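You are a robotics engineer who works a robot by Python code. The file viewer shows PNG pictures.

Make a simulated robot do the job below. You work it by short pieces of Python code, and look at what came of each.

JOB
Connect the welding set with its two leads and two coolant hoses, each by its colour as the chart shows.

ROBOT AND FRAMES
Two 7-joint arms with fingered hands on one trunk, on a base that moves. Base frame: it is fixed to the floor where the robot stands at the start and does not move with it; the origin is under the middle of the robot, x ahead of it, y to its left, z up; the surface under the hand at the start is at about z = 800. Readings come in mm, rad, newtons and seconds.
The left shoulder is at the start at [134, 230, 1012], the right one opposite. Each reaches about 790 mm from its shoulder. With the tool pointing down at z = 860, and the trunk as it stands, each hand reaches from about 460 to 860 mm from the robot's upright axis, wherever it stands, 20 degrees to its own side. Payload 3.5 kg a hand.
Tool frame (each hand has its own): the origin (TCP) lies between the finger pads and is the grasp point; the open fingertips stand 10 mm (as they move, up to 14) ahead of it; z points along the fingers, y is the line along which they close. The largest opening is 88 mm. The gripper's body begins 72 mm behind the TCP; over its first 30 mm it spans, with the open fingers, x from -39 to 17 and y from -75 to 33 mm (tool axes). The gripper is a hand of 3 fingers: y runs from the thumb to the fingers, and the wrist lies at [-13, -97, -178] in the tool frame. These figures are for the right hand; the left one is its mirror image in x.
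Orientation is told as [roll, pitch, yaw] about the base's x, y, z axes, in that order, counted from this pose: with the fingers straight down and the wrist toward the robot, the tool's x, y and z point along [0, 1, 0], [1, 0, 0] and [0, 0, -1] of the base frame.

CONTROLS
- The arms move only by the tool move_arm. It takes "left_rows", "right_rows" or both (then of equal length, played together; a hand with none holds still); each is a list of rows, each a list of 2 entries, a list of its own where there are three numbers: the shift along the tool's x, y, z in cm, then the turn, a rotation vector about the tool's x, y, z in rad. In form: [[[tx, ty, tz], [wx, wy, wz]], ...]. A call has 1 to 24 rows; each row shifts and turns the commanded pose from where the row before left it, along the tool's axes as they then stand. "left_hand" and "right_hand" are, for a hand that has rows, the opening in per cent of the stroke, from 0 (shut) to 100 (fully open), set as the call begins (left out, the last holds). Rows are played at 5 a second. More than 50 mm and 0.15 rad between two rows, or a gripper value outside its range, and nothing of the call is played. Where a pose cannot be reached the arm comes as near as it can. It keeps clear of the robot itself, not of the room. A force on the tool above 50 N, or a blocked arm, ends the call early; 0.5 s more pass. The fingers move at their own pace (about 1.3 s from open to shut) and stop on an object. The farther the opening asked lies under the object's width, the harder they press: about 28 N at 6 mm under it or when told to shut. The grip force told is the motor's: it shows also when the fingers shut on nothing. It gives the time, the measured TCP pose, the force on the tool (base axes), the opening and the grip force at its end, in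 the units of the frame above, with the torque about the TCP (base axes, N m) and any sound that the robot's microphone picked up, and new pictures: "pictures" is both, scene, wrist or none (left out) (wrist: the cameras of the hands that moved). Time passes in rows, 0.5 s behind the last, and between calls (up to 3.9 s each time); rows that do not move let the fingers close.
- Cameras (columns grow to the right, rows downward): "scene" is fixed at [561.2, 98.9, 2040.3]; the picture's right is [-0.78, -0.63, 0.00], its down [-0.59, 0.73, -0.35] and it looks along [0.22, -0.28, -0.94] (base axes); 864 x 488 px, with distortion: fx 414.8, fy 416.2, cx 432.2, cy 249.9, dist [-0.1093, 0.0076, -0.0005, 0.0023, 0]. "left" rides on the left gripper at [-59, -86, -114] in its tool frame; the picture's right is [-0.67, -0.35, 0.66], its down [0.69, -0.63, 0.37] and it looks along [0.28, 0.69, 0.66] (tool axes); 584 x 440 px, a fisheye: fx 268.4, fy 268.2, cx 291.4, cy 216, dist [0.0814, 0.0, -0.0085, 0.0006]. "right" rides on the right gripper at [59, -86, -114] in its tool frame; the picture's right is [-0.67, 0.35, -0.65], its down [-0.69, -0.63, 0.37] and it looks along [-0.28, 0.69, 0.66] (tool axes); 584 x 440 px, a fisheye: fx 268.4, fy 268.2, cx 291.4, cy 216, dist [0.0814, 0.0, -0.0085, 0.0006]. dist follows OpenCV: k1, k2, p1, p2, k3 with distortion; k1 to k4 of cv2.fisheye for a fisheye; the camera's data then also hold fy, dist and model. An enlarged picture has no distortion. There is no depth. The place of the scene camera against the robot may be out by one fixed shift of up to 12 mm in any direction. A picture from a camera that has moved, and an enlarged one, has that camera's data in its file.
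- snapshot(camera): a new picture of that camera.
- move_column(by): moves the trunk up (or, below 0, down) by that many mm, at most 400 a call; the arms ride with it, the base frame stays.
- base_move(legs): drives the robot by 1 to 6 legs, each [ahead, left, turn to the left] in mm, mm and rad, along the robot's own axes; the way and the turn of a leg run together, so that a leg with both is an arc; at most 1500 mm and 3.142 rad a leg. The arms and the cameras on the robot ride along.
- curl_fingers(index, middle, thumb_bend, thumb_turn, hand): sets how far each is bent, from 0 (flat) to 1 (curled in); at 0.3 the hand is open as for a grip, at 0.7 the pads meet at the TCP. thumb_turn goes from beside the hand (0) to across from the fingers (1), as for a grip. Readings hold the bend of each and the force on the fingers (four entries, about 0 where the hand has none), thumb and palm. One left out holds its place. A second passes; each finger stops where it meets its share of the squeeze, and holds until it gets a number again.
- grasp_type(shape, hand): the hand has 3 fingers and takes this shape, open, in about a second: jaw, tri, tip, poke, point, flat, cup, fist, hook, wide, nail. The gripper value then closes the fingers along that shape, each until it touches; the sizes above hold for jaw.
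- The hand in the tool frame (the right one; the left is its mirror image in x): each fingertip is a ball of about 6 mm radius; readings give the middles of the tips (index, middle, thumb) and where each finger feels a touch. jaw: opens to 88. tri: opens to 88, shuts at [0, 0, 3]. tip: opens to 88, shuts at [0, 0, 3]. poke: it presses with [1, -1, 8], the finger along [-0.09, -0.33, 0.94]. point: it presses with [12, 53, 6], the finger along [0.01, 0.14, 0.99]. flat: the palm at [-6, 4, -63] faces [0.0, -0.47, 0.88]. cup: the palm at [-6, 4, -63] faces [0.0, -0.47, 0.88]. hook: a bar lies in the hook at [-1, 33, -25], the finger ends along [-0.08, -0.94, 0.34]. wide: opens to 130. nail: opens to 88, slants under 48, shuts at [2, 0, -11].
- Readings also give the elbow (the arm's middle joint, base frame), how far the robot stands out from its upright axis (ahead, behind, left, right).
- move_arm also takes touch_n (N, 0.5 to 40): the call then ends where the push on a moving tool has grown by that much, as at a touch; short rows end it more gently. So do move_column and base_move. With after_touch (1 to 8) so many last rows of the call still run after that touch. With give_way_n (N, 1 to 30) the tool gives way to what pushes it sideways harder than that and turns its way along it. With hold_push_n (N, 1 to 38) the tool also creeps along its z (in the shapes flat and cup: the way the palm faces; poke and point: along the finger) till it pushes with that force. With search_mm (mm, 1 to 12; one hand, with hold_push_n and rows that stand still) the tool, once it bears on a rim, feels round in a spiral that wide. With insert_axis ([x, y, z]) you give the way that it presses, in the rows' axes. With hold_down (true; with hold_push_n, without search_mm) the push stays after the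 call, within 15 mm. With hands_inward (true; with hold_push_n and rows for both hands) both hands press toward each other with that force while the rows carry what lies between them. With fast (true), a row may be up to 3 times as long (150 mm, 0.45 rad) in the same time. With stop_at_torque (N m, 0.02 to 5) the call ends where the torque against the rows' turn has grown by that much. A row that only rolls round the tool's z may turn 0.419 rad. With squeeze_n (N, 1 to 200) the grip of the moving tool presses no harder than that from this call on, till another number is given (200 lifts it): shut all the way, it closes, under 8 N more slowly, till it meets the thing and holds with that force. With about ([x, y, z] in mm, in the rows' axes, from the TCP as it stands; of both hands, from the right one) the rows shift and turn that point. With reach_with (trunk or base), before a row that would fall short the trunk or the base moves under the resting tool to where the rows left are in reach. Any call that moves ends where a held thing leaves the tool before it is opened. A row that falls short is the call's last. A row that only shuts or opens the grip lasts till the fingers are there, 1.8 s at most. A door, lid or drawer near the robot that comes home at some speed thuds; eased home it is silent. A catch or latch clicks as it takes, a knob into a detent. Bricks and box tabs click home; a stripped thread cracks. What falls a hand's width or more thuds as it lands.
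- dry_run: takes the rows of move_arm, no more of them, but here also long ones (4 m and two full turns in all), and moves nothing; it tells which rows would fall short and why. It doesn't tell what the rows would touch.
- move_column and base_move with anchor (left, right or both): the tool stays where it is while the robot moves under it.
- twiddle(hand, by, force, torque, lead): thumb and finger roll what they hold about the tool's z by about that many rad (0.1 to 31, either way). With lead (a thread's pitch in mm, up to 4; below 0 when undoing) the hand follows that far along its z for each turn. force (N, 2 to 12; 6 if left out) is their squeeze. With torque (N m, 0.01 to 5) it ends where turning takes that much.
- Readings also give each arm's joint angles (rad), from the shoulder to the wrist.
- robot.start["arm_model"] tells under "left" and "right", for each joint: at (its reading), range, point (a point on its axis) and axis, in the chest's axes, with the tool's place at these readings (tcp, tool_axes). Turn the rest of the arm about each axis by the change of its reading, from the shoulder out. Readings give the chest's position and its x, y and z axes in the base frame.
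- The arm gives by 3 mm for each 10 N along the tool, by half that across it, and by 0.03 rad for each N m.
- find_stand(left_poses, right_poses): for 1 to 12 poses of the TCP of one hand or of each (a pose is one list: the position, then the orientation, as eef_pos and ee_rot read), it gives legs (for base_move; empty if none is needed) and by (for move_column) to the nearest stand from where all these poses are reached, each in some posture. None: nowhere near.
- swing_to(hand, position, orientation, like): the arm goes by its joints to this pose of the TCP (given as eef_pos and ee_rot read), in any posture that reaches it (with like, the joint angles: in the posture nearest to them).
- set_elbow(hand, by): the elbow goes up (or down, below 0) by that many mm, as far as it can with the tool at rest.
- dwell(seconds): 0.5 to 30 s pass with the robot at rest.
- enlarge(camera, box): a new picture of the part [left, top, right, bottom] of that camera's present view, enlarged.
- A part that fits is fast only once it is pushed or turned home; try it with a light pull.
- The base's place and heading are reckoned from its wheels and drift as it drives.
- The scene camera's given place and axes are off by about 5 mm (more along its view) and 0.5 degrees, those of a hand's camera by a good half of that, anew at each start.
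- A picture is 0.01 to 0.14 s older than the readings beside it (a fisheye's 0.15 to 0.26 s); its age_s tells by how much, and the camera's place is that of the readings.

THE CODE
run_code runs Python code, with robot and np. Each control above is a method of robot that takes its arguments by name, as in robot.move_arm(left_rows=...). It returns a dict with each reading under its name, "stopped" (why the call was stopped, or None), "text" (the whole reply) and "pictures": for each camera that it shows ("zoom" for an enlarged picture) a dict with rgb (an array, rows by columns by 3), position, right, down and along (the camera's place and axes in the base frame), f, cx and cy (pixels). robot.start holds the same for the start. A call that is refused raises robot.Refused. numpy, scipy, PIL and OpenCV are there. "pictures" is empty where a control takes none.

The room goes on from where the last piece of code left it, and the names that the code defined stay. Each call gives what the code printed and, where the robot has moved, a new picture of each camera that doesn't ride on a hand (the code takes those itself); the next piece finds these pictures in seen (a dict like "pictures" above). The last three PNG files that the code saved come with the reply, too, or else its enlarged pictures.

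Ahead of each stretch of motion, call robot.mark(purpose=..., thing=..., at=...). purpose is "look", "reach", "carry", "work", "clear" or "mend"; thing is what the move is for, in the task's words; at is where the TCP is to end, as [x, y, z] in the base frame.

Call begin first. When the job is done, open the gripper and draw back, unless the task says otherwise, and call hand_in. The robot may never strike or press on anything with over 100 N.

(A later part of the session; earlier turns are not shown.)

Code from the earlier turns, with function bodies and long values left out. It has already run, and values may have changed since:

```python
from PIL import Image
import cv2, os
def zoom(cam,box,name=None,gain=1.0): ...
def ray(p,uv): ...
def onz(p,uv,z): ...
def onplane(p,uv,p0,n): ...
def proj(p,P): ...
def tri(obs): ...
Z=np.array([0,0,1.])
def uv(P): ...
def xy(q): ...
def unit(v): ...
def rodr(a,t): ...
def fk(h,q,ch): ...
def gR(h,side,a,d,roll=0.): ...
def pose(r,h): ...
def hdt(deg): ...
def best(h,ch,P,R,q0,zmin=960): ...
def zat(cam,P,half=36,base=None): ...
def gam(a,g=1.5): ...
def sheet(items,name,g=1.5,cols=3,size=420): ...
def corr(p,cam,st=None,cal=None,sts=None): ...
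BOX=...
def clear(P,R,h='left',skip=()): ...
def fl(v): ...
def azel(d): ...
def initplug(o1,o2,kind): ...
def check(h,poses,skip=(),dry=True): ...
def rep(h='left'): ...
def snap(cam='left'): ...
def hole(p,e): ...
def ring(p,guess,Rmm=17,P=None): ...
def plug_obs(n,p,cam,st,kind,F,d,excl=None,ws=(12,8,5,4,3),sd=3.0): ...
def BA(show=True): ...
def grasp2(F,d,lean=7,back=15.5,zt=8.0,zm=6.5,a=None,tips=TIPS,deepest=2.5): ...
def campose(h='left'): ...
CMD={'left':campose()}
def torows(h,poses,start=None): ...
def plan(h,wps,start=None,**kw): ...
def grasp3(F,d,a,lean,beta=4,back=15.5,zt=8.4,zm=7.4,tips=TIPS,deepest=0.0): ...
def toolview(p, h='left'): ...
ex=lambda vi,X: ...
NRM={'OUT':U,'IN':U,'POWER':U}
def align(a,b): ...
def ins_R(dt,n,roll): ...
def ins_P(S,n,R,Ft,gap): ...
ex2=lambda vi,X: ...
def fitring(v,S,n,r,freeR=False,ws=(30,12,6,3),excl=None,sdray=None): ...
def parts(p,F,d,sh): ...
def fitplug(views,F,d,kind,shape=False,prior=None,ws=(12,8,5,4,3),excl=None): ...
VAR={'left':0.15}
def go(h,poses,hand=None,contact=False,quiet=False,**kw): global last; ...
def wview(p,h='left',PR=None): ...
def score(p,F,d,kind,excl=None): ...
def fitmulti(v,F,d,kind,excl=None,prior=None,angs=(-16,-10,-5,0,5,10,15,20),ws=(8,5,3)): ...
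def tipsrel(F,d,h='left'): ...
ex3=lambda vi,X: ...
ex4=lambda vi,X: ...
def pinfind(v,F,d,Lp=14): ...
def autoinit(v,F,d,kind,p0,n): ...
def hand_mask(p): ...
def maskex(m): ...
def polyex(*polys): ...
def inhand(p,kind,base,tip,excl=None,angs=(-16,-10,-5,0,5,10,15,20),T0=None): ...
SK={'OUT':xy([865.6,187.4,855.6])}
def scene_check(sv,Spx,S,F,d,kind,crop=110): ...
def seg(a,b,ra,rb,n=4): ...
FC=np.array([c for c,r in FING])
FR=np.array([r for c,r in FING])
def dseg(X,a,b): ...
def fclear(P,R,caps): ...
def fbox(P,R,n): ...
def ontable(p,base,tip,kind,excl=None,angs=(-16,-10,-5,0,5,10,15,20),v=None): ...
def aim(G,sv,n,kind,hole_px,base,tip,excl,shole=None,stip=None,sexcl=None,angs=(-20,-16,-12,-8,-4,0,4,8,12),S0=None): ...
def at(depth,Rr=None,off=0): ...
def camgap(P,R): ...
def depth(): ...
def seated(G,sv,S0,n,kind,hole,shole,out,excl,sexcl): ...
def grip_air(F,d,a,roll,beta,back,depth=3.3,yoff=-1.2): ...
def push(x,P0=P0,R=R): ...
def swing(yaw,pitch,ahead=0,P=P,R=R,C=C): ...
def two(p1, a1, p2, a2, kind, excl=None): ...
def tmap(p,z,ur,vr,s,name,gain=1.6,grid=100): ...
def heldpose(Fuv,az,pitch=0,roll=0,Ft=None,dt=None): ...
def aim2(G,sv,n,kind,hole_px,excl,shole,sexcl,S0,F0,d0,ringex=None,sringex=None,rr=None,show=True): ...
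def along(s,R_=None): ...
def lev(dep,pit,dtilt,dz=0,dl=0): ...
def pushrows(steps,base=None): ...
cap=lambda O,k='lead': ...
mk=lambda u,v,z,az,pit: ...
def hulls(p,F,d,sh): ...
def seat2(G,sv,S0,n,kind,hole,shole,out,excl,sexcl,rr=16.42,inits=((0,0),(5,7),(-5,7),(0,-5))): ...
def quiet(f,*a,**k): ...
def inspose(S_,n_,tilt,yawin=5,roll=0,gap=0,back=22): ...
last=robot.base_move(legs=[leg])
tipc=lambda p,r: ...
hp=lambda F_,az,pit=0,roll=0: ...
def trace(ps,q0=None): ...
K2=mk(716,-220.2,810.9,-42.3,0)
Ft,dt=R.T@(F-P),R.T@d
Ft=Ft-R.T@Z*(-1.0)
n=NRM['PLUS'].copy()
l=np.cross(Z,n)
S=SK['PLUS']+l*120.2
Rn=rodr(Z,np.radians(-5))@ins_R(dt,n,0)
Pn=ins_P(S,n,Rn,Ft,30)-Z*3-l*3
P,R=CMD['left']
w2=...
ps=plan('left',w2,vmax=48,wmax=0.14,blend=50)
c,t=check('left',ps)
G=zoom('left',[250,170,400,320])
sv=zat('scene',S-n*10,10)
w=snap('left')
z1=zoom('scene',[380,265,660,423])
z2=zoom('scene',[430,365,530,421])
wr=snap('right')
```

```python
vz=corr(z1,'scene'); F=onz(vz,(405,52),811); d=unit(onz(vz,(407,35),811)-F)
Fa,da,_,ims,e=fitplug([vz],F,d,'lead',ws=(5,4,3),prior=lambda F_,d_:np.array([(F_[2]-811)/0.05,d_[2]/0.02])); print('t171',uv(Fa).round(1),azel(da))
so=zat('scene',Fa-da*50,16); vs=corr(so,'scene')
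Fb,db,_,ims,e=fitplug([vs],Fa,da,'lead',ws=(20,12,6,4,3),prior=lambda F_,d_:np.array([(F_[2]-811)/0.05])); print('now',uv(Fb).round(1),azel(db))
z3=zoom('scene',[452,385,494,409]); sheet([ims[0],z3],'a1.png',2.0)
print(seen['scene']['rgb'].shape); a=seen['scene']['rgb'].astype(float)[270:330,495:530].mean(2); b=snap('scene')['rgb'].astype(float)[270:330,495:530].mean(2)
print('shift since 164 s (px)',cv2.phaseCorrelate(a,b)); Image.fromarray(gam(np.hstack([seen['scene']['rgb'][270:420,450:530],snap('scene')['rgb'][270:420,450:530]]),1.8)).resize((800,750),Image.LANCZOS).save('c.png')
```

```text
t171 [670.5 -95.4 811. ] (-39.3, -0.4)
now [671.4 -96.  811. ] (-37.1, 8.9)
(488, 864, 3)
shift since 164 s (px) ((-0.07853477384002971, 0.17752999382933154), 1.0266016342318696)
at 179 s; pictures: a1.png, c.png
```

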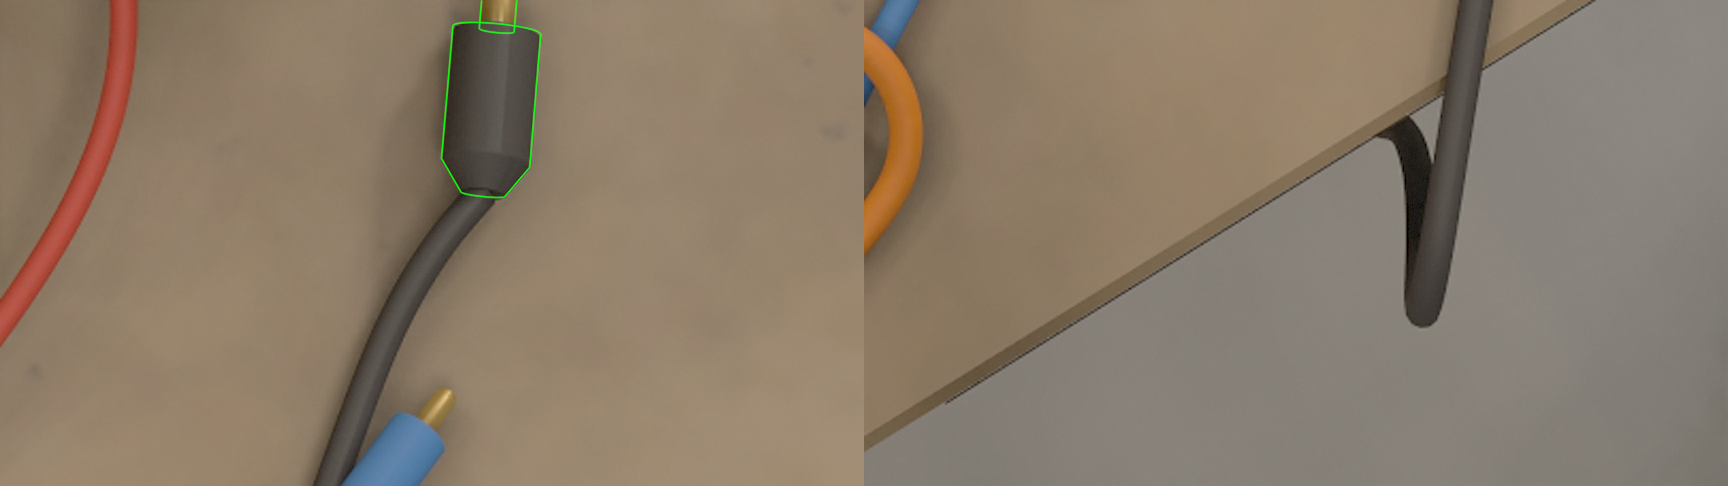

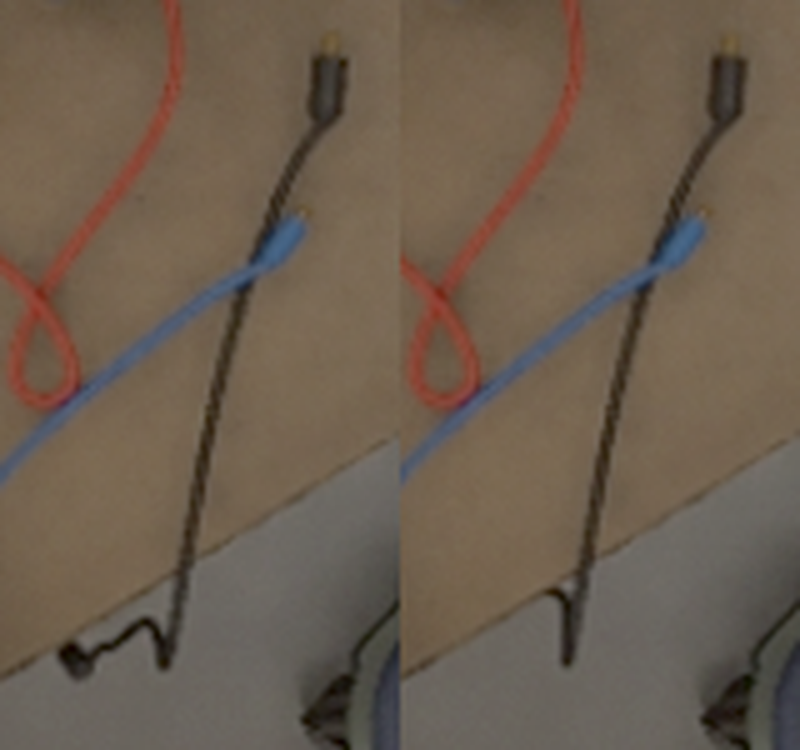

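```python
v3=corr(z3,'scene'); offs=xy([1,-1.5,0])
for nm,px,z in (('top',(610,5),804),('edge',(603,82),803),('mid',(582,200),792),('tip',(560,310),770),('strand',(552,170),720)): print(nm,uv(onz(v3,px,z)+offs).round(1))
print('table edge',uv(onz(v3,(300,265),800)).round(1))
def Rlead(az,tilt=0,roll=0): return gR('left',1,np.radians(tilt),hdt(az),np.radians(roll))
ch=(np.array(last['chest position']),np.array(last['chest axes']).T); qn=np.array(last['left_joint angles'])
for az in (131,):
  for tilt in (-20,0,20):
    for roll in (-30,-15,0,15,30):
        b=best('left',ch,xy([440,130,780]),Rlead(az,tilt,roll),qn); print(az,tilt,roll,None if b is None else (round(float(b[0]),2),b[1].round(2),uv(b[2][3]).round(0)))
for pos in ([450,130,1000],[470,150,1230],[600,400,1230],[600,400,1200],[600,200,1130],[600,40,880]):
  row=[]
  for az,roll in ((131,0),(131,-40),(131,40),(70,0),(70,-40),(70,40),(0,0),(0,-40),(0,40)):
    b=best('left',ch,xy(pos),Rlead(az,0,roll),qn); row.append(None if b is None else round(float(b[0]),2))
  print(pos,row)
```

```text
top [472.8 131.2 804. ]
edge [459.1 141.8 803. ]
mid [439.  158.9 792. ]
tip [420.  174.2 770. ]
strand [446.1 153.4 720. ]
table edge [458.9 225.8 800. ]
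131 -20 -30 (0.05, array([ 2.51,  1.76, -2.43,  2.47, -1.65,  0.99,  0.98]), array([ 213.,  336., 1104.]))
131 -20 -15 (0.24, array([ 0.85,  1.64, -0.56,  2.27, -1.54,  1.49,  0.71]), array([ 207.,  356., 1005.]))
131 -20 0 (0.44, array([ 0.79,  1.48, -0.47,  2.07, -1.5 ,  1.78,  0.55]), array([222., 354., 960.]))
131 -20 15 (0.62, array([ 0.98,  1.47, -0.76,  1.89, -1.31,  1.88,  0.39]), array([244., 351., 966.]))
131 -20 30 (0.8, array([ 1.11,  1.42, -1.  ,  1.71, -1.19,  2.05,  0.23]), array([268., 345., 960.]))
131 0 -30 (0.11, array([ 1.09,  1.4 , -0.68,  2.4 , -2.14,  1.98,  1.09]), array([270., 345., 965.]))
131 0 -15 (0.3, array([ 1.13,  1.42, -0.74,  2.22, -1.87,  1.95,  0.93]), array([272., 345., 972.]))
131 0 0 (0.49, array([ 1.15,  1.38, -0.8 ,  2.02, -1.71,  2.05,  0.74]), array([281., 342., 963.]))
131 0 15 (0.68, array([ 1.27,  1.36, -1.02,  1.83, -1.52,  2.12,  0.54]), array([298., 336., 971.]))
131 0 30 (0.58, array([ 1.36,  1.3 , -1.22,  1.65, -1.42,  2.28,  0.31]), array([319., 327., 967.]))
131 20 -30 (0.26, array([ 2.44,  1.18, -2.29,  2.26, -1.55,  1.32,  1.49]), array([ 359.,  257., 1151.]))
131 20 -15 (0.42, array([ 1.37,  1.25, -1.01,  2.1 , -2.05,  2.27,  1.03]), array([332., 320., 968.]))
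131 20 0 (0.59, array([ 2.07,  1.26, -1.97,  1.92, -1.35,  1.78,  0.84]), array([ 360.,  290., 1082.]))
131 20 15 (0.57, array([ 1.58,  1.23, -1.41,  1.74, -1.62,  2.29,  0.59]), array([355., 308., 994.]))
131 20 30 (-0.78, array([ 1.47,  1.14, -1.34,  1.56, -2.69,  3.64, -0.69]), array([364., 299., 960.]))
[450, 130, 1000] [-0.61, 0.29, 0.02, 0.17, 0.27, -0.44, 0.18, 0.4, 0.01]
[470, 150, 1230] [None, -0.23, None, None, -0.31, None, -0.41, -0.31, -0.45]
[600, 400, 1230] [None, None, None, None, None, None, None, None, 0.05]
[600, 400, 1200] [None, None, None, None, None, None, None, None, 0.05]
[600, 200, 1130] [None, 0.32, None, None, 0.3, None, 0.16, 0.27, 0.04]
[600, 40, 880] [0.85, 0.65, None, 0.5, 0.56, None, 0.58, 0.69, 0.31]
at 179 s; pictures: none, as the robot has not moved
```

```python
BOX['table']=((459,1275),(-498,800),(760,800.))
Pu=xy([433,164,776]); Ru=Rlead(158,0,5)
def fbox2(P_,R_,name,dy=0):
    C=FC.copy(); C[:24,1]+=dy; C[24:34,1]-=dy; X=uv(P_+C@R_.T); b=np.array(BOX[name],float); return round(float((np.linalg.norm(np.maximum(0,np.maximum(b[:,0]-X,X-b[:,1])),axis=1)-FR).min()),1)
print('fingers to table',fbox2(Pu,Ru,'table'),clear(Pu,Ru,skip=('table',)))
P,R=CMD['left']
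psA=plan('left',[(xy([470,330,925]),Rlead(80,10,5)),(xy([436,180,870]),Rlead(150,0,5)),(Pu+Z*55,Ru)],vmax=45,wmax=0.145,blend=40); check('left',psA+[(Pu,Ru)]); m,qg=trace(psA[::2]+[(Pu,Ru)]); print(m,qg.round(2))
for pos in ([440,200,1000],[450,280,1150],[500,350,1260],[600,410,1260],[600,410,1200],[600,250,1150],[600,120,1030],[600,50,900]):
  row={}
  for az in (130,90,45,0):
    for roll in (0,-30,-60,-85):
      b=best('left',ch,xy(pos),Rlead(az,0,roll),qn,zmin=850)
      if b is not None and b[0]>0.15: row[(az,roll)]=round(float(b[0]),2)
  print(pos,row)
```

```text
fingers to table 0.3 (170.6, 'power', 10)
21 rows; least clearance (3.3, 'table', 6, 20) | every row is in reach
[0.51, 0.2, 0.22, 0.3, 0.21, 0.17, 0.29, 0.44, 0.7, 0.58, 0.54] [ 0.8   1.53 -0.52  1.97 -1.45  1.77  0.99]
[440, 200, 1000] {(130, -30): 0.44, (90, -30): 0.4, (45, -30): 0.33, (45, -60): 0.32, (0, -30): 0.41, (0, -60): 0.59, (0, -85): 0.54}
[450, 280, 1150] {(130, -85): 0.31, (90, -60): 0.26, (90, -85): 0.35, (45, -85): 0.44}
[500, 350, 1260] {(130, -85): 0.19, (90, -85): 0.64}
[600, 410, 1260] {(130, -85): 0.35, (90, -85): 0.6}
[600, 410, 1200] {(130, -60): 0.36, (130, -85): 0.44, (90, -60): 0.35, (90, -85): 0.88}
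[600, 250, 1150] {(130, -60): 0.42, (130, -85): 0.39, (90, -60): 0.57, (90, -85): 0.68, (45, -60): 0.5, (45, -85): 0.94, (0, 0): 0.18, (0, -30): 0.21}
[600, 120, 1030] {(130, -30): 0.56, (130, -60): 0.61, (130, -85): 0.33, (90, -30): 0.5, (90, -60): 0.53, (90, -85): 0.19, (45, 0): 0.19, (45, -30): 0.47, (45, -60): 0.7, (45, -85): 0.51, (0, 0): 0.32, (0, -30): 0.52, (0, -60): 0.78, (0, -85): 0.98}
[600, 50, 900] {(130, 0): 0.79, (130, -30): 0.78, (130, -60): 0.45, (130, -85): 0.29, (90, 0): 0.5, (90, -30): 0.74, (90, -60): 0.3, (45, 0): 0.51, (45, -30): 0.7, (45, -60): 0.42, (45, -85): 0.26, (0, 0): 0.55, (0, -30): 0.7, (0, -60): 0.75, (0, -85): 0.82}
at 179 s; pictures: scene
```

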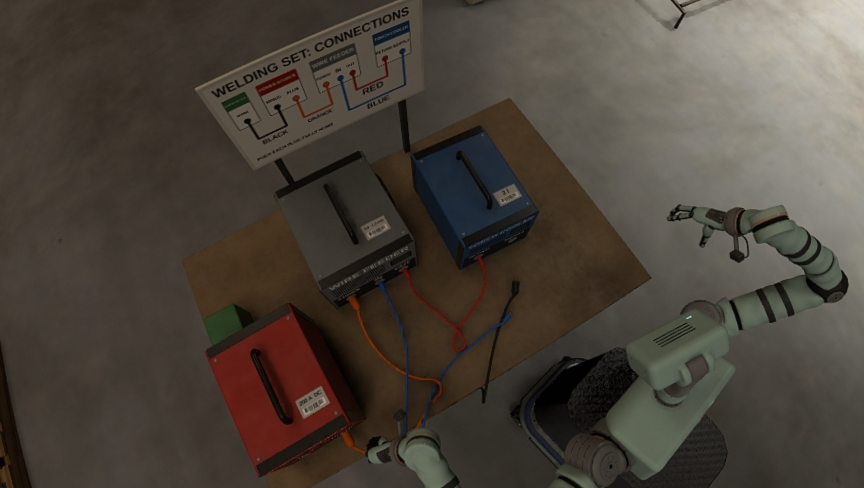

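```python
for pos in ([600,410,1290],[600,410,1220],[600,250,1170]):
  row={}
  for az in (-15,10,30):
    for roll in (-60,30,50,70,90):
      b=best('left',ch,xy(pos),Rlead(az,0,roll),qn,zmin=800)
      if b is not None and b[0]>0.1: row[(az,roll)]=(round(float(b[0]),2),b[1][4:].round(1).tolist())
  print(pos,row)
chH=(ch[0]+Z*300,ch[1])
for pos in ([430,170,1290],[480,280,1295],[600,410,1290],[600,410,1220],[600,250,1170],[600,120,1060],[600,30,900]):
  row={}
  for az in (158,110,60,15):
    for roll in (10,-15,-40):
      b=best('left',chH,xy(pos),Rlead(az,0,roll),qg,zmin=900)
      if b is not None and b[0]>0.15: row[(az,roll)]=round(float(b[0]),2)
  print('high',pos,row)
```

```text
[600, 410, 1290] {(-15, 30): (0.14, [-2.7, 1.9, -2.8])}
[600, 410, 1220] {(10, 30): (0.16, [-2.6, 2.2, -2.6])}
[600, 250, 1170] {(30, -60): (0.33, [-1.9, 2.5, -2.0])}
high [430, 170, 1290] {(158, 10): 0.68, (158, -15): 0.51, (158, -40): 0.29, (110, 10): 0.17, (110, -15): 0.4, (110, -40): 0.24, (60, -15): 0.21, (60, -40): 0.3, (15, -15): 0.22, (15, -40): 0.39}
high [480, 280, 1295] {(158, 10): 0.24, (158, -15): 0.48, (158, -40): 0.59, (110, -15): 0.23, (110, -40): 0.56, (60, -40): 0.57, (15, -15): 0.28, (15, -40): 0.54}
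high [600, 410, 1290] {(158, -40): 0.69, (110, -40): 0.7, (60, -15): 0.37, (60, -40): 0.69, (15, 10): 0.34, (15, -15): 0.59, (15, -40): 0.38}
high [600, 410, 1220] {(158, -40): 0.89, (110, -40): 0.93, (60, 10): 0.16, (60, -15): 0.53, (60, -40): 0.89, (15, 10): 0.38, (15, -15): 0.67, (15, -40): 0.63}
high [600, 250, 1170] {(158, 10): 0.49, (158, -15): 0.92, (158, -40): 0.85, (110, -15): 0.69, (110, -40): 0.75, (60, 10): 0.28, (60, -15): 0.67, (60, -40): 0.8, (15, 10): 0.45, (15, -15): 0.71, (15, -40): 0.94}
high [600, 120, 1060] {(158, 10): 1.1, (158, -15): 0.93, (158, -40): 0.7, (110, 10): 0.53, (110, -15): 0.98, (110, -40): 0.58, (60, 10): 0.5, (60, -15): 0.85, (60, -40): 0.57, (15, 10): 0.53, (15, -15): 0.72, (15, -40): 0.67}
high [600, 30, 900] {(158, 10): 1.06, (158, -15): 1.08, (158, -40): 0.76, (110, 10): 0.48, (110, -15): 1.0, (110, -40): 0.72, (60, 10): 0.57, (60, -15): 0.84, (60, -40): 0.74, (15, 10): 0.54, (15, -15): 0.65, (15, -40): 0.83}
at 179 s; pictures: none, as the robot has not moved
```

```python
Pu=xy([429,168,776]); Ru=Rlead(155,0,5); print(fbox2(Pu,Ru,'table'))
psA=plan('left',[(xy([470,330,925]),Rlead(80,10,5)),(xy([434,185,870]),Rlead(148,0,5)),(Pu+Z*55,Ru)],vmax=45,wmax=0.145,blend=40); c,t=check('left',psA+[(Pu,Ru)]); assert 'every row' in t
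robot.mark(purpose='mend',thing='black lead hanging over the table edge',at=fl(Pu))
go('left',psA,hand=30)
w=snap('left'); g=zat('left',xy([435,162,780]),80,base=w); so=zat('scene',xy([445,155,790]),16); sheet([g,so],'a1.png',1.9); sheet([w],'w.png',1.5)
```

```text
2.5
21 rows; least clearance (5.7, 'table', 6, 20) | every row is in reach
t 184.4 stopped: None | tcp [427.7 166.  830.3] F [ 1.  -0.1  0.5] gap 26.6 grip 0.0
   tips [[-5.2, 18.9, 2.8], [10.0, 18.8, 4.0], [-0.4, -20.1, 2.4]] ff [0.0, 0.1, 0.0, 0.1, 0.0, 0.0] q [1.78, 1.777, -1.543, 2.033, -1.159, 1.682, 0.859] elbow [ 219.  344. 1071.]
    left joints allow a turn about the tool's z of : [2.618, -1.571]
   miss [-1.3 -2.7  0.5] [-0.35  0.04 -0.12]
at 184 s; pictures: scene, a1.png, w.png
```

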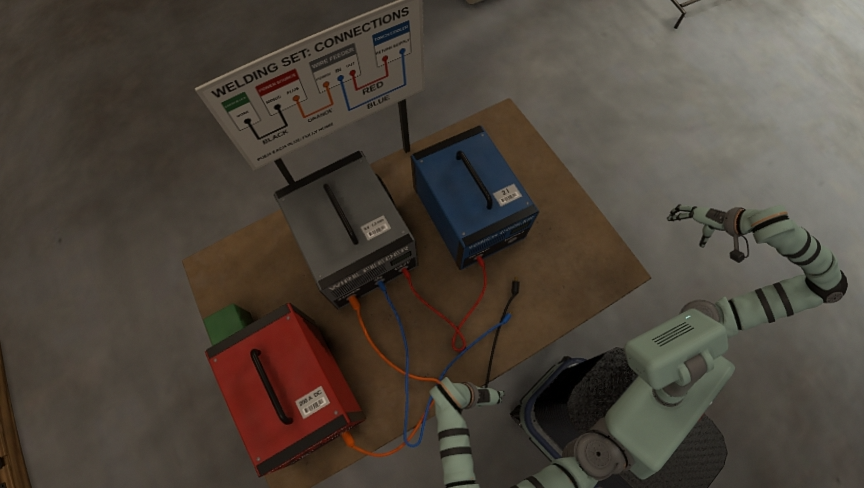

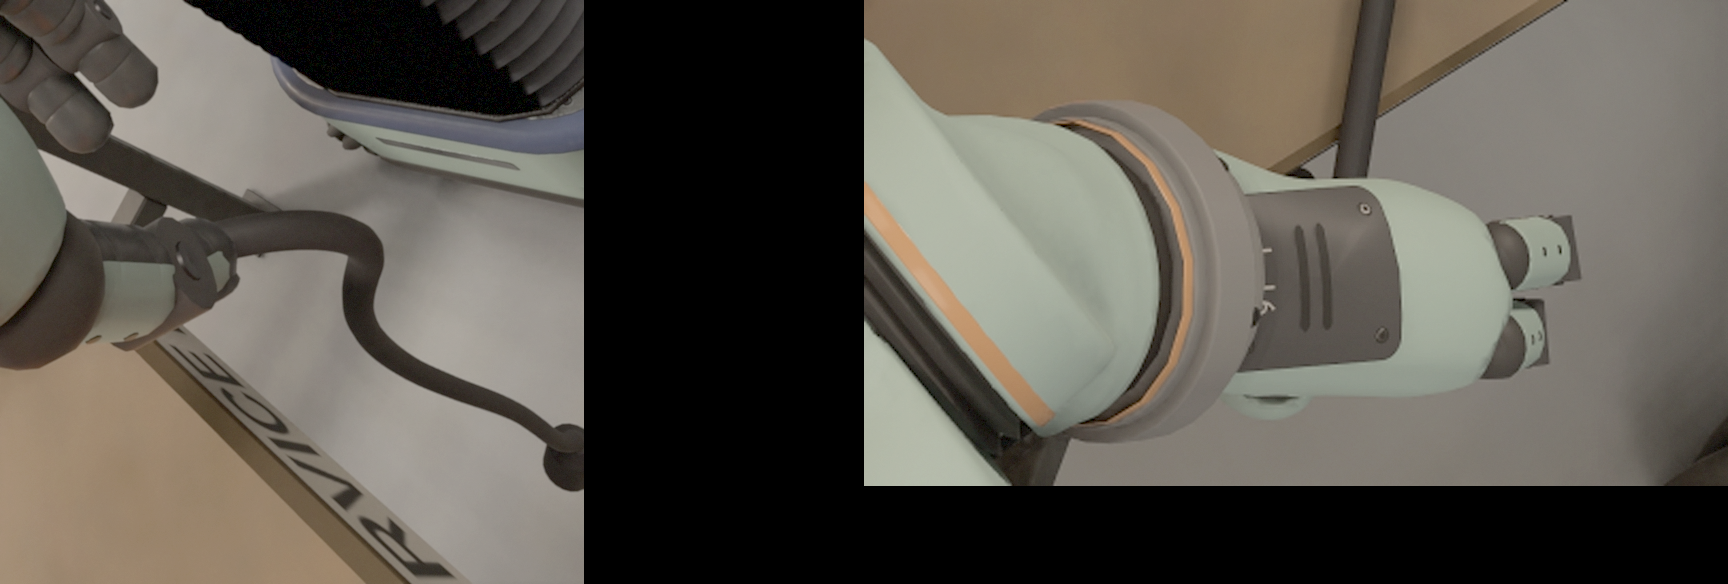

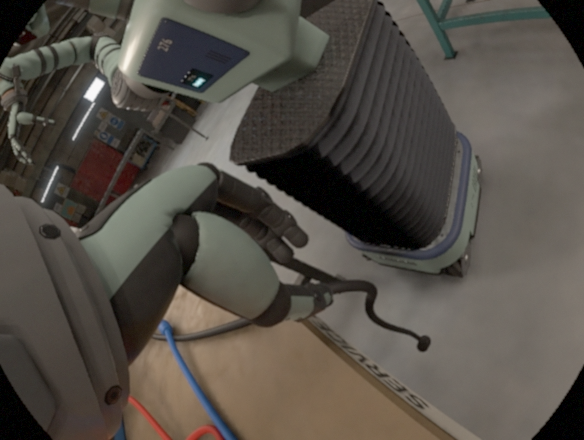

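```python
v=wview(g); A=xy([459.1,141.8,803]); B=xy([420,174.2,803]); nv=unit(np.cross(B-A,Z))
for px in ((240,238),(280,231),(320,230),(350,238),(366,262),(357,300)): print(px,uv(onplane(v,px,A,nv)).round(1))
for px in ((135,348),(400,582)): print('edge',uv(onz(v,px,800)).round(1))
vs=corr(so,'scene'); print(uv(onz(vs,(512,20),804)+offs).round(1),uv(onz(vs,(488,172),800)+offs).round(1))
# width of the lead as a depth check
a,b=onplane(v,(300,211),onplane(v,(300,230),A,nv),v['along']),onplane(v,(300,250),onplane(v,(300,230),A,nv),v['along']); print('width',np.linalg.norm(a-b))
```

```text
(240, 238) [433.6 163.  791.8]
(280, 231) [428.2 167.4 787. ]
(320, 230) [424.  170.9 779.7]
(350, 238) [422.6 172.  770.2]
(366, 262) [426.1 169.1 755.2]
(357, 300) [436.6 160.4 735.8]
edge [463.4 159.1 800. ]
edge [460.1 222.9 800. ]
[478.4 125.5 804. ] [452.3 148.3 800. ]
width 8.217372966504731
at 184 s; pictures: none, as the robot has not moved
```

```python
Ru=Rlead(152,-14,5); cL=xy([431,165.2,789.5]); Pu=cL+Ru[:,2]*12; print(uv(Pu),fbox2(Pu,Ru,'table',1.5),clear(Pu,Ru,skip=('table',)))
ps=plan('left',[(Pu-Ru[:,2]*28,Ru),(Pu,Ru)],vmax=16,wmax=0.1,blend=12); c,t=check('left',ps); print([fbox2(p,r,'table',1.5) for p,r in ps]); assert 'every row' in t and min(fbox2(p,r,'table',1.5) for p,r in ps)>0
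go('left',ps,touch_n=3)
G=zoom('left',[230,180,390,340]); v=wview(G); im=G['rgb'].astype(np.uint8).copy()
for q in ([433.6,163,791.8],[428.2,167.4,787],[424,170.9,779.7],[422.6,172,770.2]): cv2.circle(im,tuple(int(x) for x in proj(v,xy(q))[0]),4,(0,255,0),1)
sheet([im],'a1.png',2.0)
```

```text
[433.087 162.941 777.901] 3.5 (167.5, 'power', 10)
5 rows; least clearance (4.8, 'table', 6, 4) | every row is in reach
[22.4, 15.8, 12.4, 7.9, 3.5]
t 187.0 stopped: None | tcp [433.  161.7 777.7] F [ 0.4 -1.1 -0.2] gap 26.6 grip 0.0
   tips [[-5.2, 18.9, 2.8], [10.0, 18.8, 4.0], [-0.4, -20.1, 2.4]] ff [0.0, 0.0, 0.0, 0.1, 0.0, 0.1] q [1.632, 1.812, -1.592, 2.08, -1.028, 1.353, 0.646] elbow [ 206.  349. 1062.]
    left joints allow a turn about the tool's z of : [2.269, -1.571]
   miss [ 0.3 -1.7 -0.8] [-0.17  0.06 -0.28]
at 187 s; pictures: scene, a1.png
```

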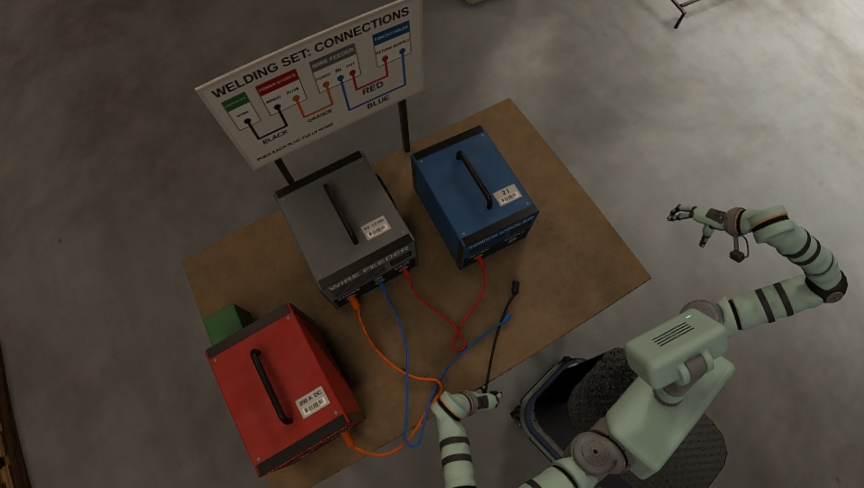

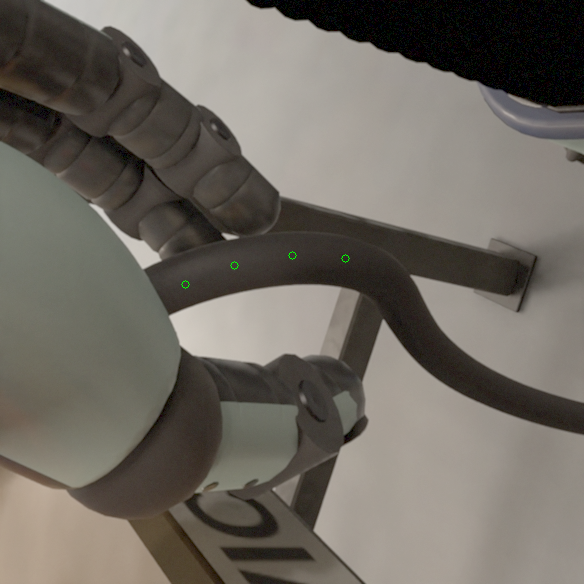

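```python
P,R=CMD['left']
go('left',[(P,R)]*2,hand=0,contact=True,squeeze_n=24)
G=zoom('left',[230,180,390,340]); sheet([G],'a1.png',2.0)
P,R=CMD['left']
psB=plan('left',[(xy([432,163,830]),R),(xy([430,170,990]),Rlead(158,0,-15))],vmax=30,wmax=0.1,blend=40); check('left',psB,skip=('table',))
```

```text
t 188.9 stopped: None | tcp [433.  161.9 778. ] F [ 0.6 -0.2  0.5] gap 0.0 grip 23.5
   tips [[-6.1, 3.6, 3.3], [9.0, 0.2, 4.0], [-0.2, -4.2, 3.2]] ff [0.0, 0.0, 0.0, 0.1, 0.1, 0.1] q [1.632, 1.813, -1.592, 2.082, -1.028, 1.354, 0.646] elbow [ 206.  349. 1062.]
    left_mean force : [-0.07, 0.11, 0.2]
    right_mean force : [-0.05, 0.07, -0.05]
    left joints allow a turn about the tool's z of : [2.269, -1.571]
   miss [-0.  -0.6 -0.1] [-0.12  0.04 -0.2 ]
9 rows; least clearance (167.8, 'power', 10, 1) | every row is in reach
at 191 s; pictures: scene, a1.png
```

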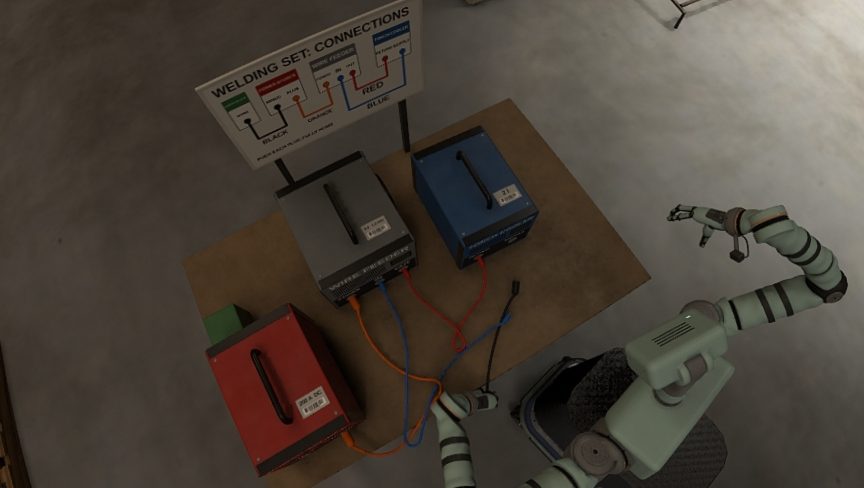

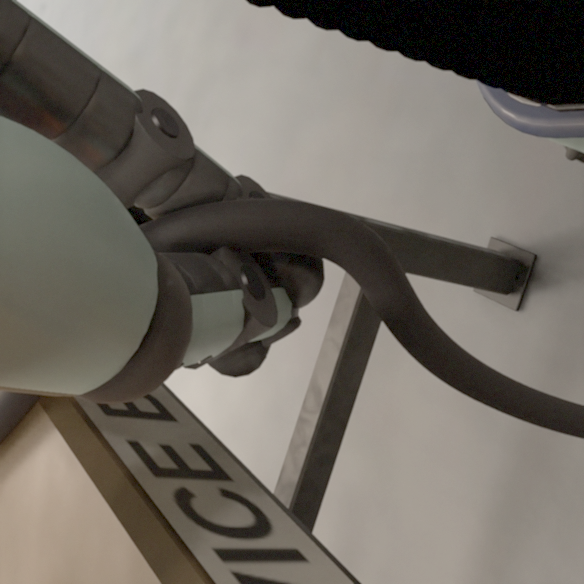

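```python
robot.mark(purpose='mend',thing='lift the black lead back over the table',at=fl(xy([430,170,1290])))
go('left',psB,contact=True)
s1=snap('scene'); G=zoom('left',[200,160,420,380])
if not last['stopped'] and np.linalg.norm(last['left_wrist_force'])<6:
    last=robot.move_column(by=300); rep()
    Pc,R=campose(); CMD['left']=((Pc+pose(last,'left')[0])/2,R); VAR['left']=0.35
w=snap('left'); z1=zoom('scene',[380,265,660,423]); sheet([G,w],'a1.png',1.8); sheet([z1],'c.png',1.9); print(last['chest position'],last['chest axes'],last['trunk travel left (down, up)'])
```

```text
t 193.1 stopped: None | tcp [428.2 168.6 990.3] F [ 0.4 -0.  -1.3] gap 0.0 grip 24.0
   tips [[-4.7, 0.6, 2.8], [9.0, -2.7, 3.6], [0.6, 1.3, 0.3]] ff [0.0, 0.0, 0.1, 0.0, 0.1, 0.0] q [2.025, 1.778, -1.161, 2.037, -1.463, 2.164, 1.096] elbow [ 212.  338. 1103.]
    left joints allow a turn about the tool's z of : [2.793, -1.571]
   miss [-1.3 -1.5  0.9] [ 0.02 -0.25 -0.03]
t 199.3 stopped: None | tcp [ 430.9  170.2 1288.7] F [ 1.1  0.2 -1.4] gap 0.0 grip 24.3
   tips [[-4.7, 0.6, 2.8], [9.0, -2.7, 3.6], [0.6, 1.3, 0.3]] ff [0.0, 0.0, 0.0, 0.0, 0.0, 0.0] q [1.529, 1.395, -1.098, 1.679, -1.693, 2.213, 0.941] elbow [ 198.  303. 1410.]
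[3.4, -227.4, 1311.2] [[0.9884, -0.1512, -0.0154], [0.1512, 0.9885, -0.0002], [0.0153, -0.0021, 0.9999]] [-389.0, 66.0]
at 201 s; pictures: scene, a1.png, c.png
```

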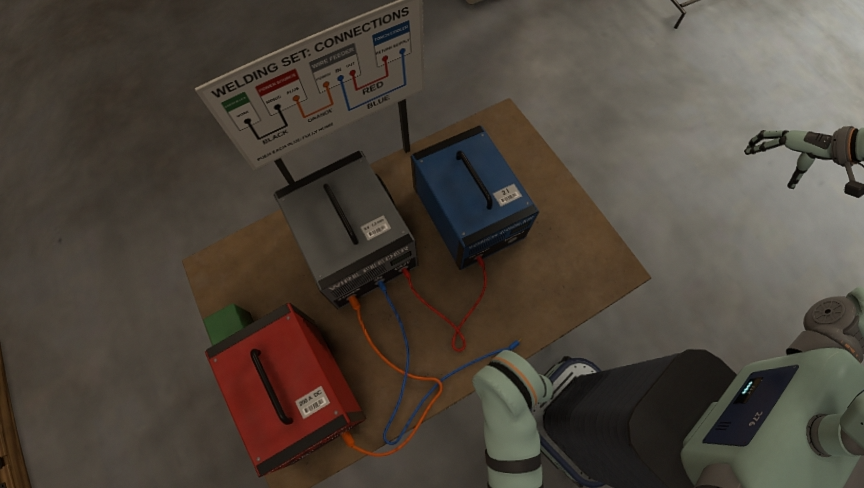

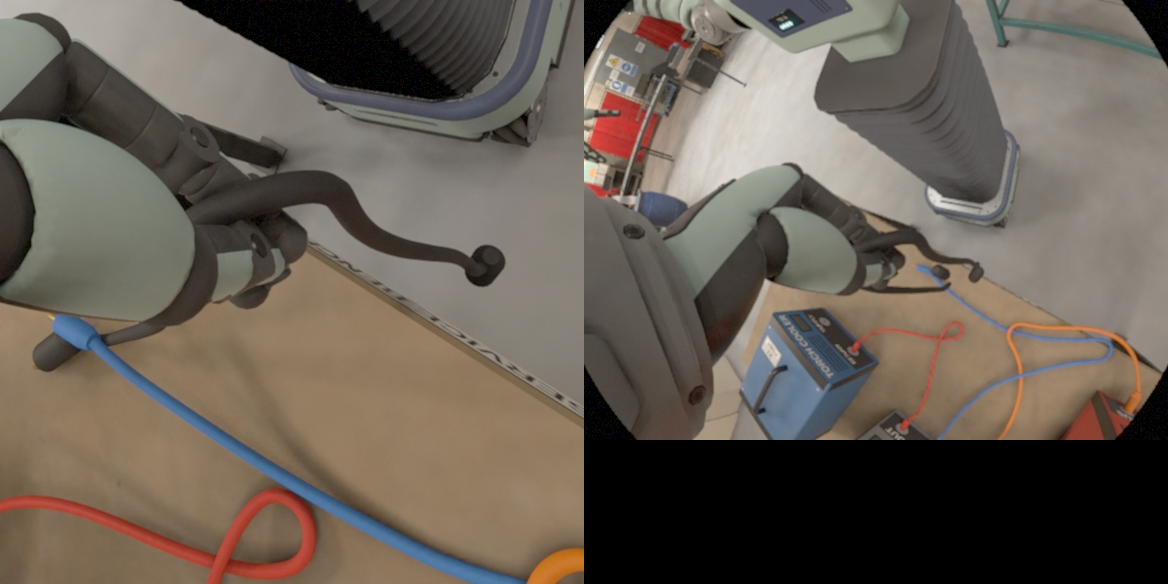

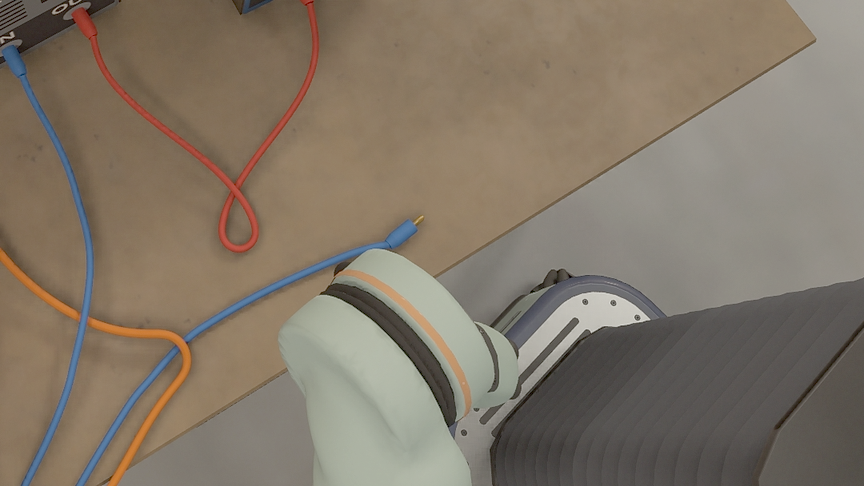

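```python
G=zoom('left',[320,230,430,340]); sheet([G],'a1.png',2.0)
ch=(np.array(last['chest position']),np.array(last['chest axes']).T); qn=np.array(last['left_joint angles'])
for pos in ([520,300,1290],[600,380,1290],[600,380,1220],[600,250,1170],[600,120,1060],[600,30,900]):
  row={}
  for az in (175,158,140):
    for roll in (0,-20,-40,-60):
      b=best('left',ch,xy(pos),Rlead(az,0,roll),qn,zmin=900)
      if b is not None and b[0]>0.15: row[(az,roll)]=round(float(b[0]),2)
  print(pos,row)
print(uv(ch[0]),uv(fk('left',qn,ch)[2][1]))
```

```text
[520, 300, 1290] {(175, -20): 0.68, (175, -40): 0.82, (175, -60): 0.75, (158, -20): 0.58, (158, -40): 0.84, (158, -60): 0.75, (140, -20): 0.51, (140, -40): 0.86, (140, -60): 0.79}
[600, 380, 1290] {(175, -60): 0.47, (158, -60): 0.79, (140, -60): 0.84}
[600, 380, 1220] {(175, -60): 0.66, (158, -60): 0.8, (140, -40): 0.22, (140, -60): 0.86}
[600, 250, 1170] {(175, -20): 0.48, (175, -40): 0.9, (175, -60): 0.76, (158, -20): 0.36, (158, -40): 0.95, (158, -60): 0.78, (140, -20): 0.28, (140, -40): 0.95, (140, -60): 0.77}
[600, 120, 1060] {(175, 0): 0.69, (175, -20): 0.96, (175, -40): 0.96, (175, -60): 0.73, (158, -20): 0.91, (158, -40): 0.96, (158, -60): 0.72, (140, -20): 0.87, (140, -40): 0.96, (140, -60): 0.68}
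[600, 30, 900] {(175, -20): 0.64, (175, -40): 0.67, (175, -60): 0.44, (158, -20): 0.53, (158, -40): 0.73, (158, -60): 0.61, (140, -20): 0.42, (140, -40): 0.79, (140, -60): 0.58}
[  85.697 -210.662 1311.2  ] [  89.521   31.651 1328.707]
at 206 s; pictures: a1.png
```

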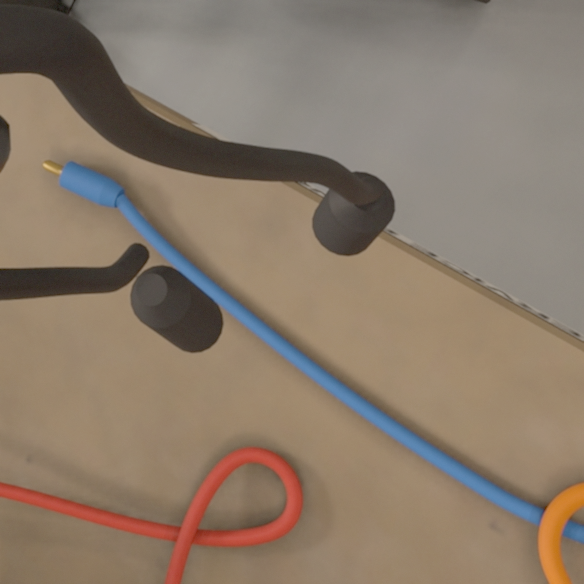

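```python
v=wview(G); o=np.array(v['position'])
for nm,px,wd in (('K2 rear',(362,203),64),('K2 face',(345,223),62),('K1 rear',(162,298),64),('K1 face',(192,321),60)): print(nm,uv(o+ray(v,px)[0]*22*G['f']/wd*(1+0.0)).round(0))
print(uv(CMD['left'][0]),G['f'])
G2=zoom('left',[320,230,430,340]); G3=zoom('left',[320,230,430,340]); sheet([G2,G3],'a1.png',2.0)
```

```text
K2 rear [ 434.  169. 1012.]
K2 face [ 444.  165. 1000.]
K1 rear [ 490.  132. 1029.]
K1 face [ 498.  137. 1001.]
[ 430.758  169.742 1289.482] 1210.3
at 211 s; pictures: a1.png
```

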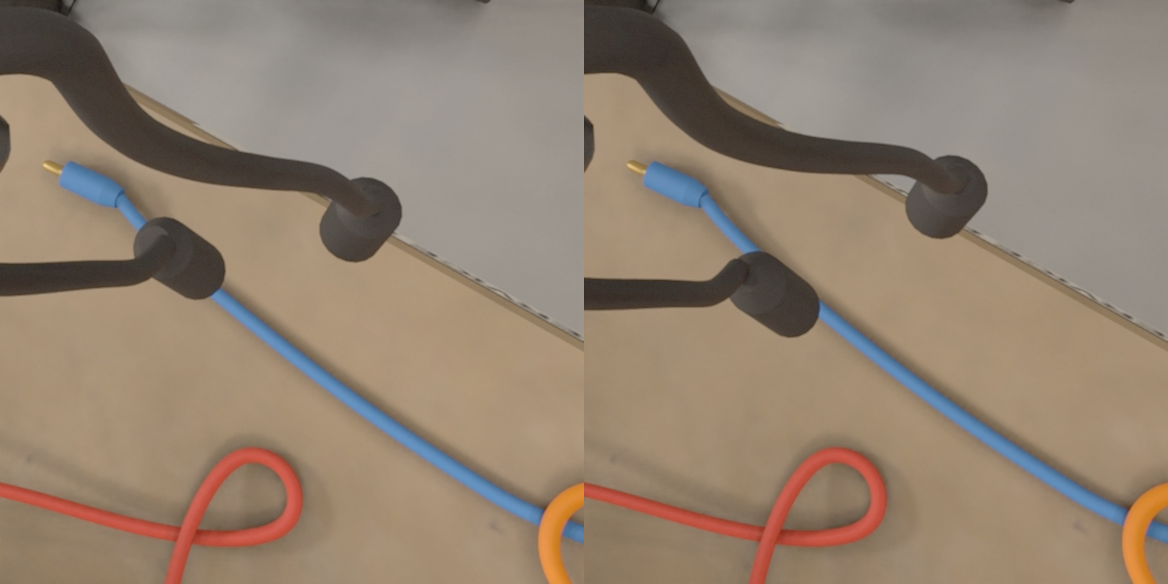

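```python
Ph=xy([592,425,1165]); Rh=Rlead(162,0,-72)
ps=plan('left',[(xy([540,340,1262]),Rlead(160,0,-55)),(xy([592,422,1230]),Rh),(Ph,Rh)],vmax=32,wmax=0.1,blend=176); c,t=check('left',ps); print(trace(ps[::3])[0]); assert 'every row' in t
print([uv(p).round(0).tolist() for p,r in ps[::2]])
robot.mark(purpose='mend',thing='lay the black lead on the table beside the power source',at=fl(xy([595,110,870])))
go('left',ps,contact=True)
w=snap('left'); g=zat('left',xy([620,420,850]),70,base=w); sheet([g,w],'a1.png',1.9)
z1=zoom('scene',[300,290,580,448]); sheet([z1],'c.png',1.9)
```

```text
18 rows; least clearance (101.8, 'power', 0, 17) | every row is in reach
[0.85, 0.88, 0.91, 0.82, 0.72, 0.71]
[[432.0, 172.0, 1289.0], [443.0, 189.0, 1286.0], [465.0, 223.0, 1281.0], [495.0, 270.0, 1273.0], [526.0, 319.0, 1264.0], [557.0, 367.0, 1249.0], [579.0, 403.0, 1219.0], [591.0, 422.0, 1189.0], [592.0, 425.0, 1168.0]]
t 218.7 stopped: None | tcp [ 590.3  424.3 1164.3] F [ 0.   0.  -1.3] gap 0.0 grip 23.6
   tips [[-4.7, 0.6, 2.8], [9.4, -0.8, 3.3], [0.6, 1.3, 0.3]] ff [0.0, 0.0, 0.1, 0.0, 0.1, 0.0] q [1.379, 1.089, -1.388, 1.087, -2.496, 1.578, 0.951] elbow [ 273.  276. 1346.]
    left joints allow a turn about the tool's z of : [2.443, -1.047]
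   miss [-1.2 -0.9 -0.8] [-0.13  0.27 -0.11]
at 219 s; pictures: scene, a1.png, c.png
```

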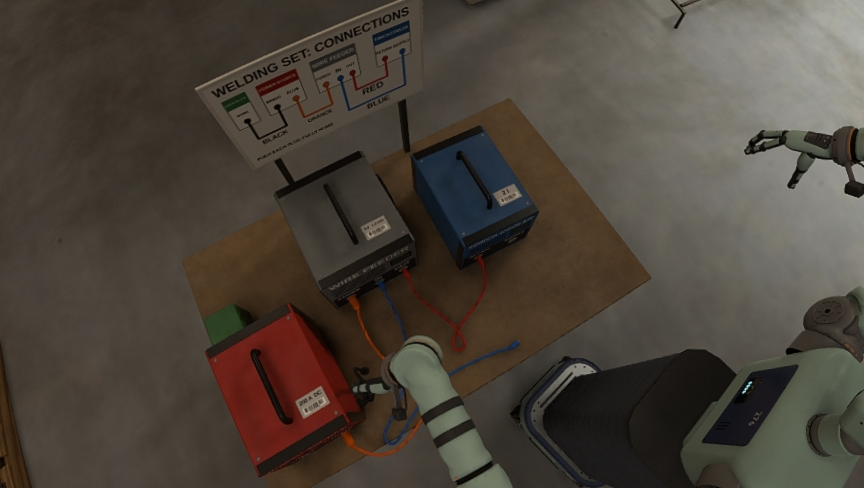

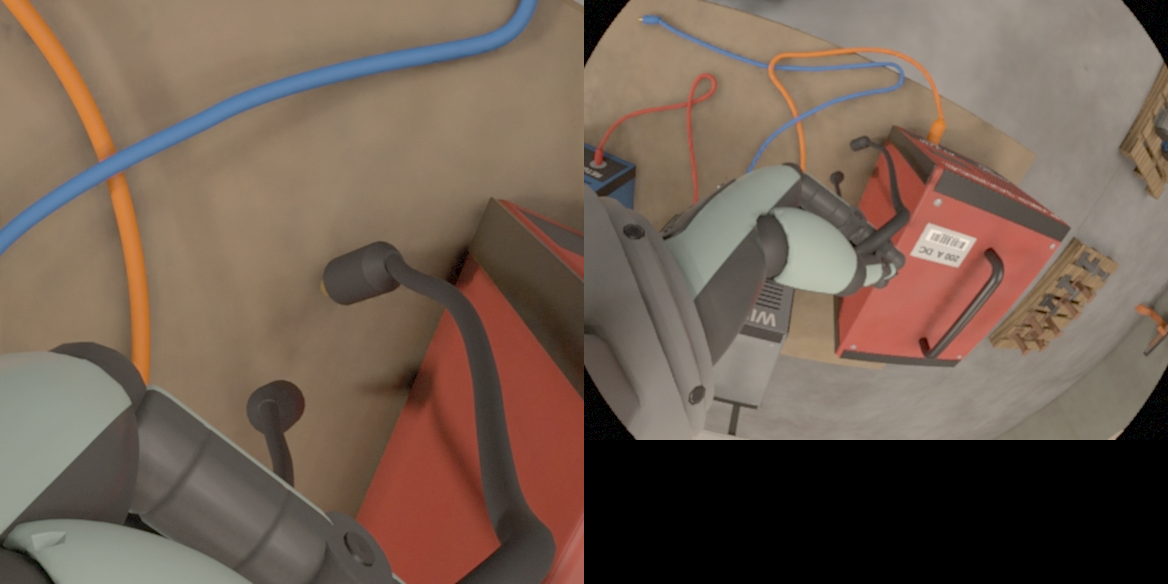

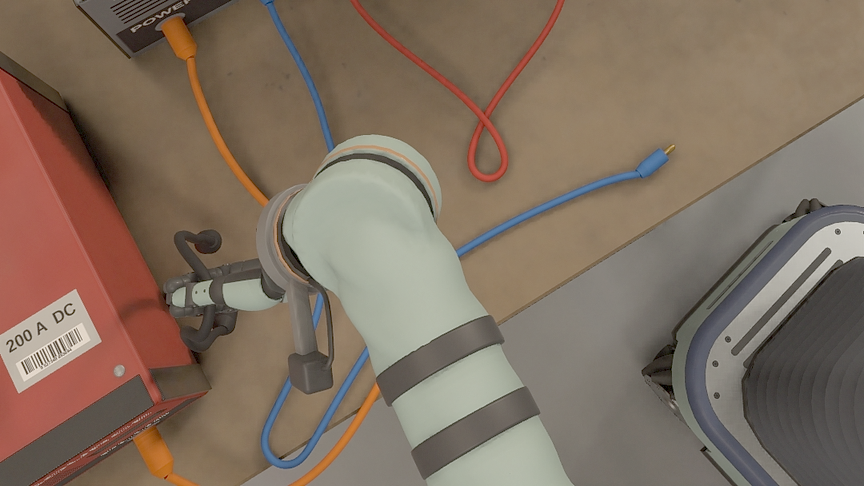

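```python
v=wview(g); vs=corr(z1,'scene'); o=np.array(v['position'])
X,er=tri([(v,(276,405)),(vs,(208,241))]); print('K1',uv(X).round(0),er)
for nm,px,wd in (('K2 rear',(372,270),52),('K2 face',(340,279),50),('K1',(276,408),54)): print(nm,uv(o+ray(v,px)[0]*22*g['f']/wd).round(0))
X,er=tri([(v,(358,274)),(vs,(222,322))]); print('K2',uv(X).round(0),er)
print('blue',[uv(onz(v,p,820)).round(0).tolist() for p in ((20,225),(110,168),(260,98),(450,50))],'orange',[uv(onz(v,p,808)).round(0).tolist() for p in ((140,350),(115,180),(30,20))])
```

```text
K1 [656. 423. 875.] [1.3, 1.3]
K2 rear [591. 439. 865.]
K2 face [603. 431. 848.]
K1 [650. 420. 895.]
K2 [588. 437. 886.] [6.9, 6.9]
blue [[640.0, 302.0, 820.0], [603.0, 329.0, 820.0], [553.0, 377.0, 820.0], [504.0, 441.0, 820.0]] orange [[678.0, 363.0, 808.0], [609.0, 332.0, 808.0], [564.0, 284.0, 808.0]]
at 219 s; pictures: none, as the robot has not moved
```

```python
arc=[(xy([592,432,1136]),Rlead(162,0,-72))]
for th,roll in ((15,-66),(30,-56),(45,-44),(60,-32),(74,-22)):
    t_=np.radians(th); arc.append((xy([592+th*0.08,434-321*np.sin(t_),800+321*np.cos(t_)]),Rlead(164+th*0.1,0,roll)))
arc.append((xy([598,121,862]),Rlead(172,0,-20)))
ps=plan('left',arc,vmax=28,wmax=0.1,blend=40); c,t=check('left',ps); assert 'every row' in t
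go('left',ps,contact=True)
w=snap('left'); z1=zoom('scene',[300,290,580,448]); sheet([z1],'c.png',1.9); sheet([w],'w.png',1.6)
```

```text
18 rows; least clearance (46.8, 'table', 1, 17) | left hand would fall short: row 18 (row 18: the arm is stretched; short by 11.0 mm and 0.017 rad; the last pose is in reach with the trunk moved by -100.0 mm; with reach_with the robot looks for a place from which the rows are in reach)
Traceback (most recent call last):
  File "code182", line 5, in <module>
    ps=plan('left',arc,vmax=28,wmax=0.1,blend=40); c,t=check('left',ps); assert 'every row' in t
                                                                                ^^^^^^^^^^^^^^^^
AssertionError
at 219 s; pictures: scene
```

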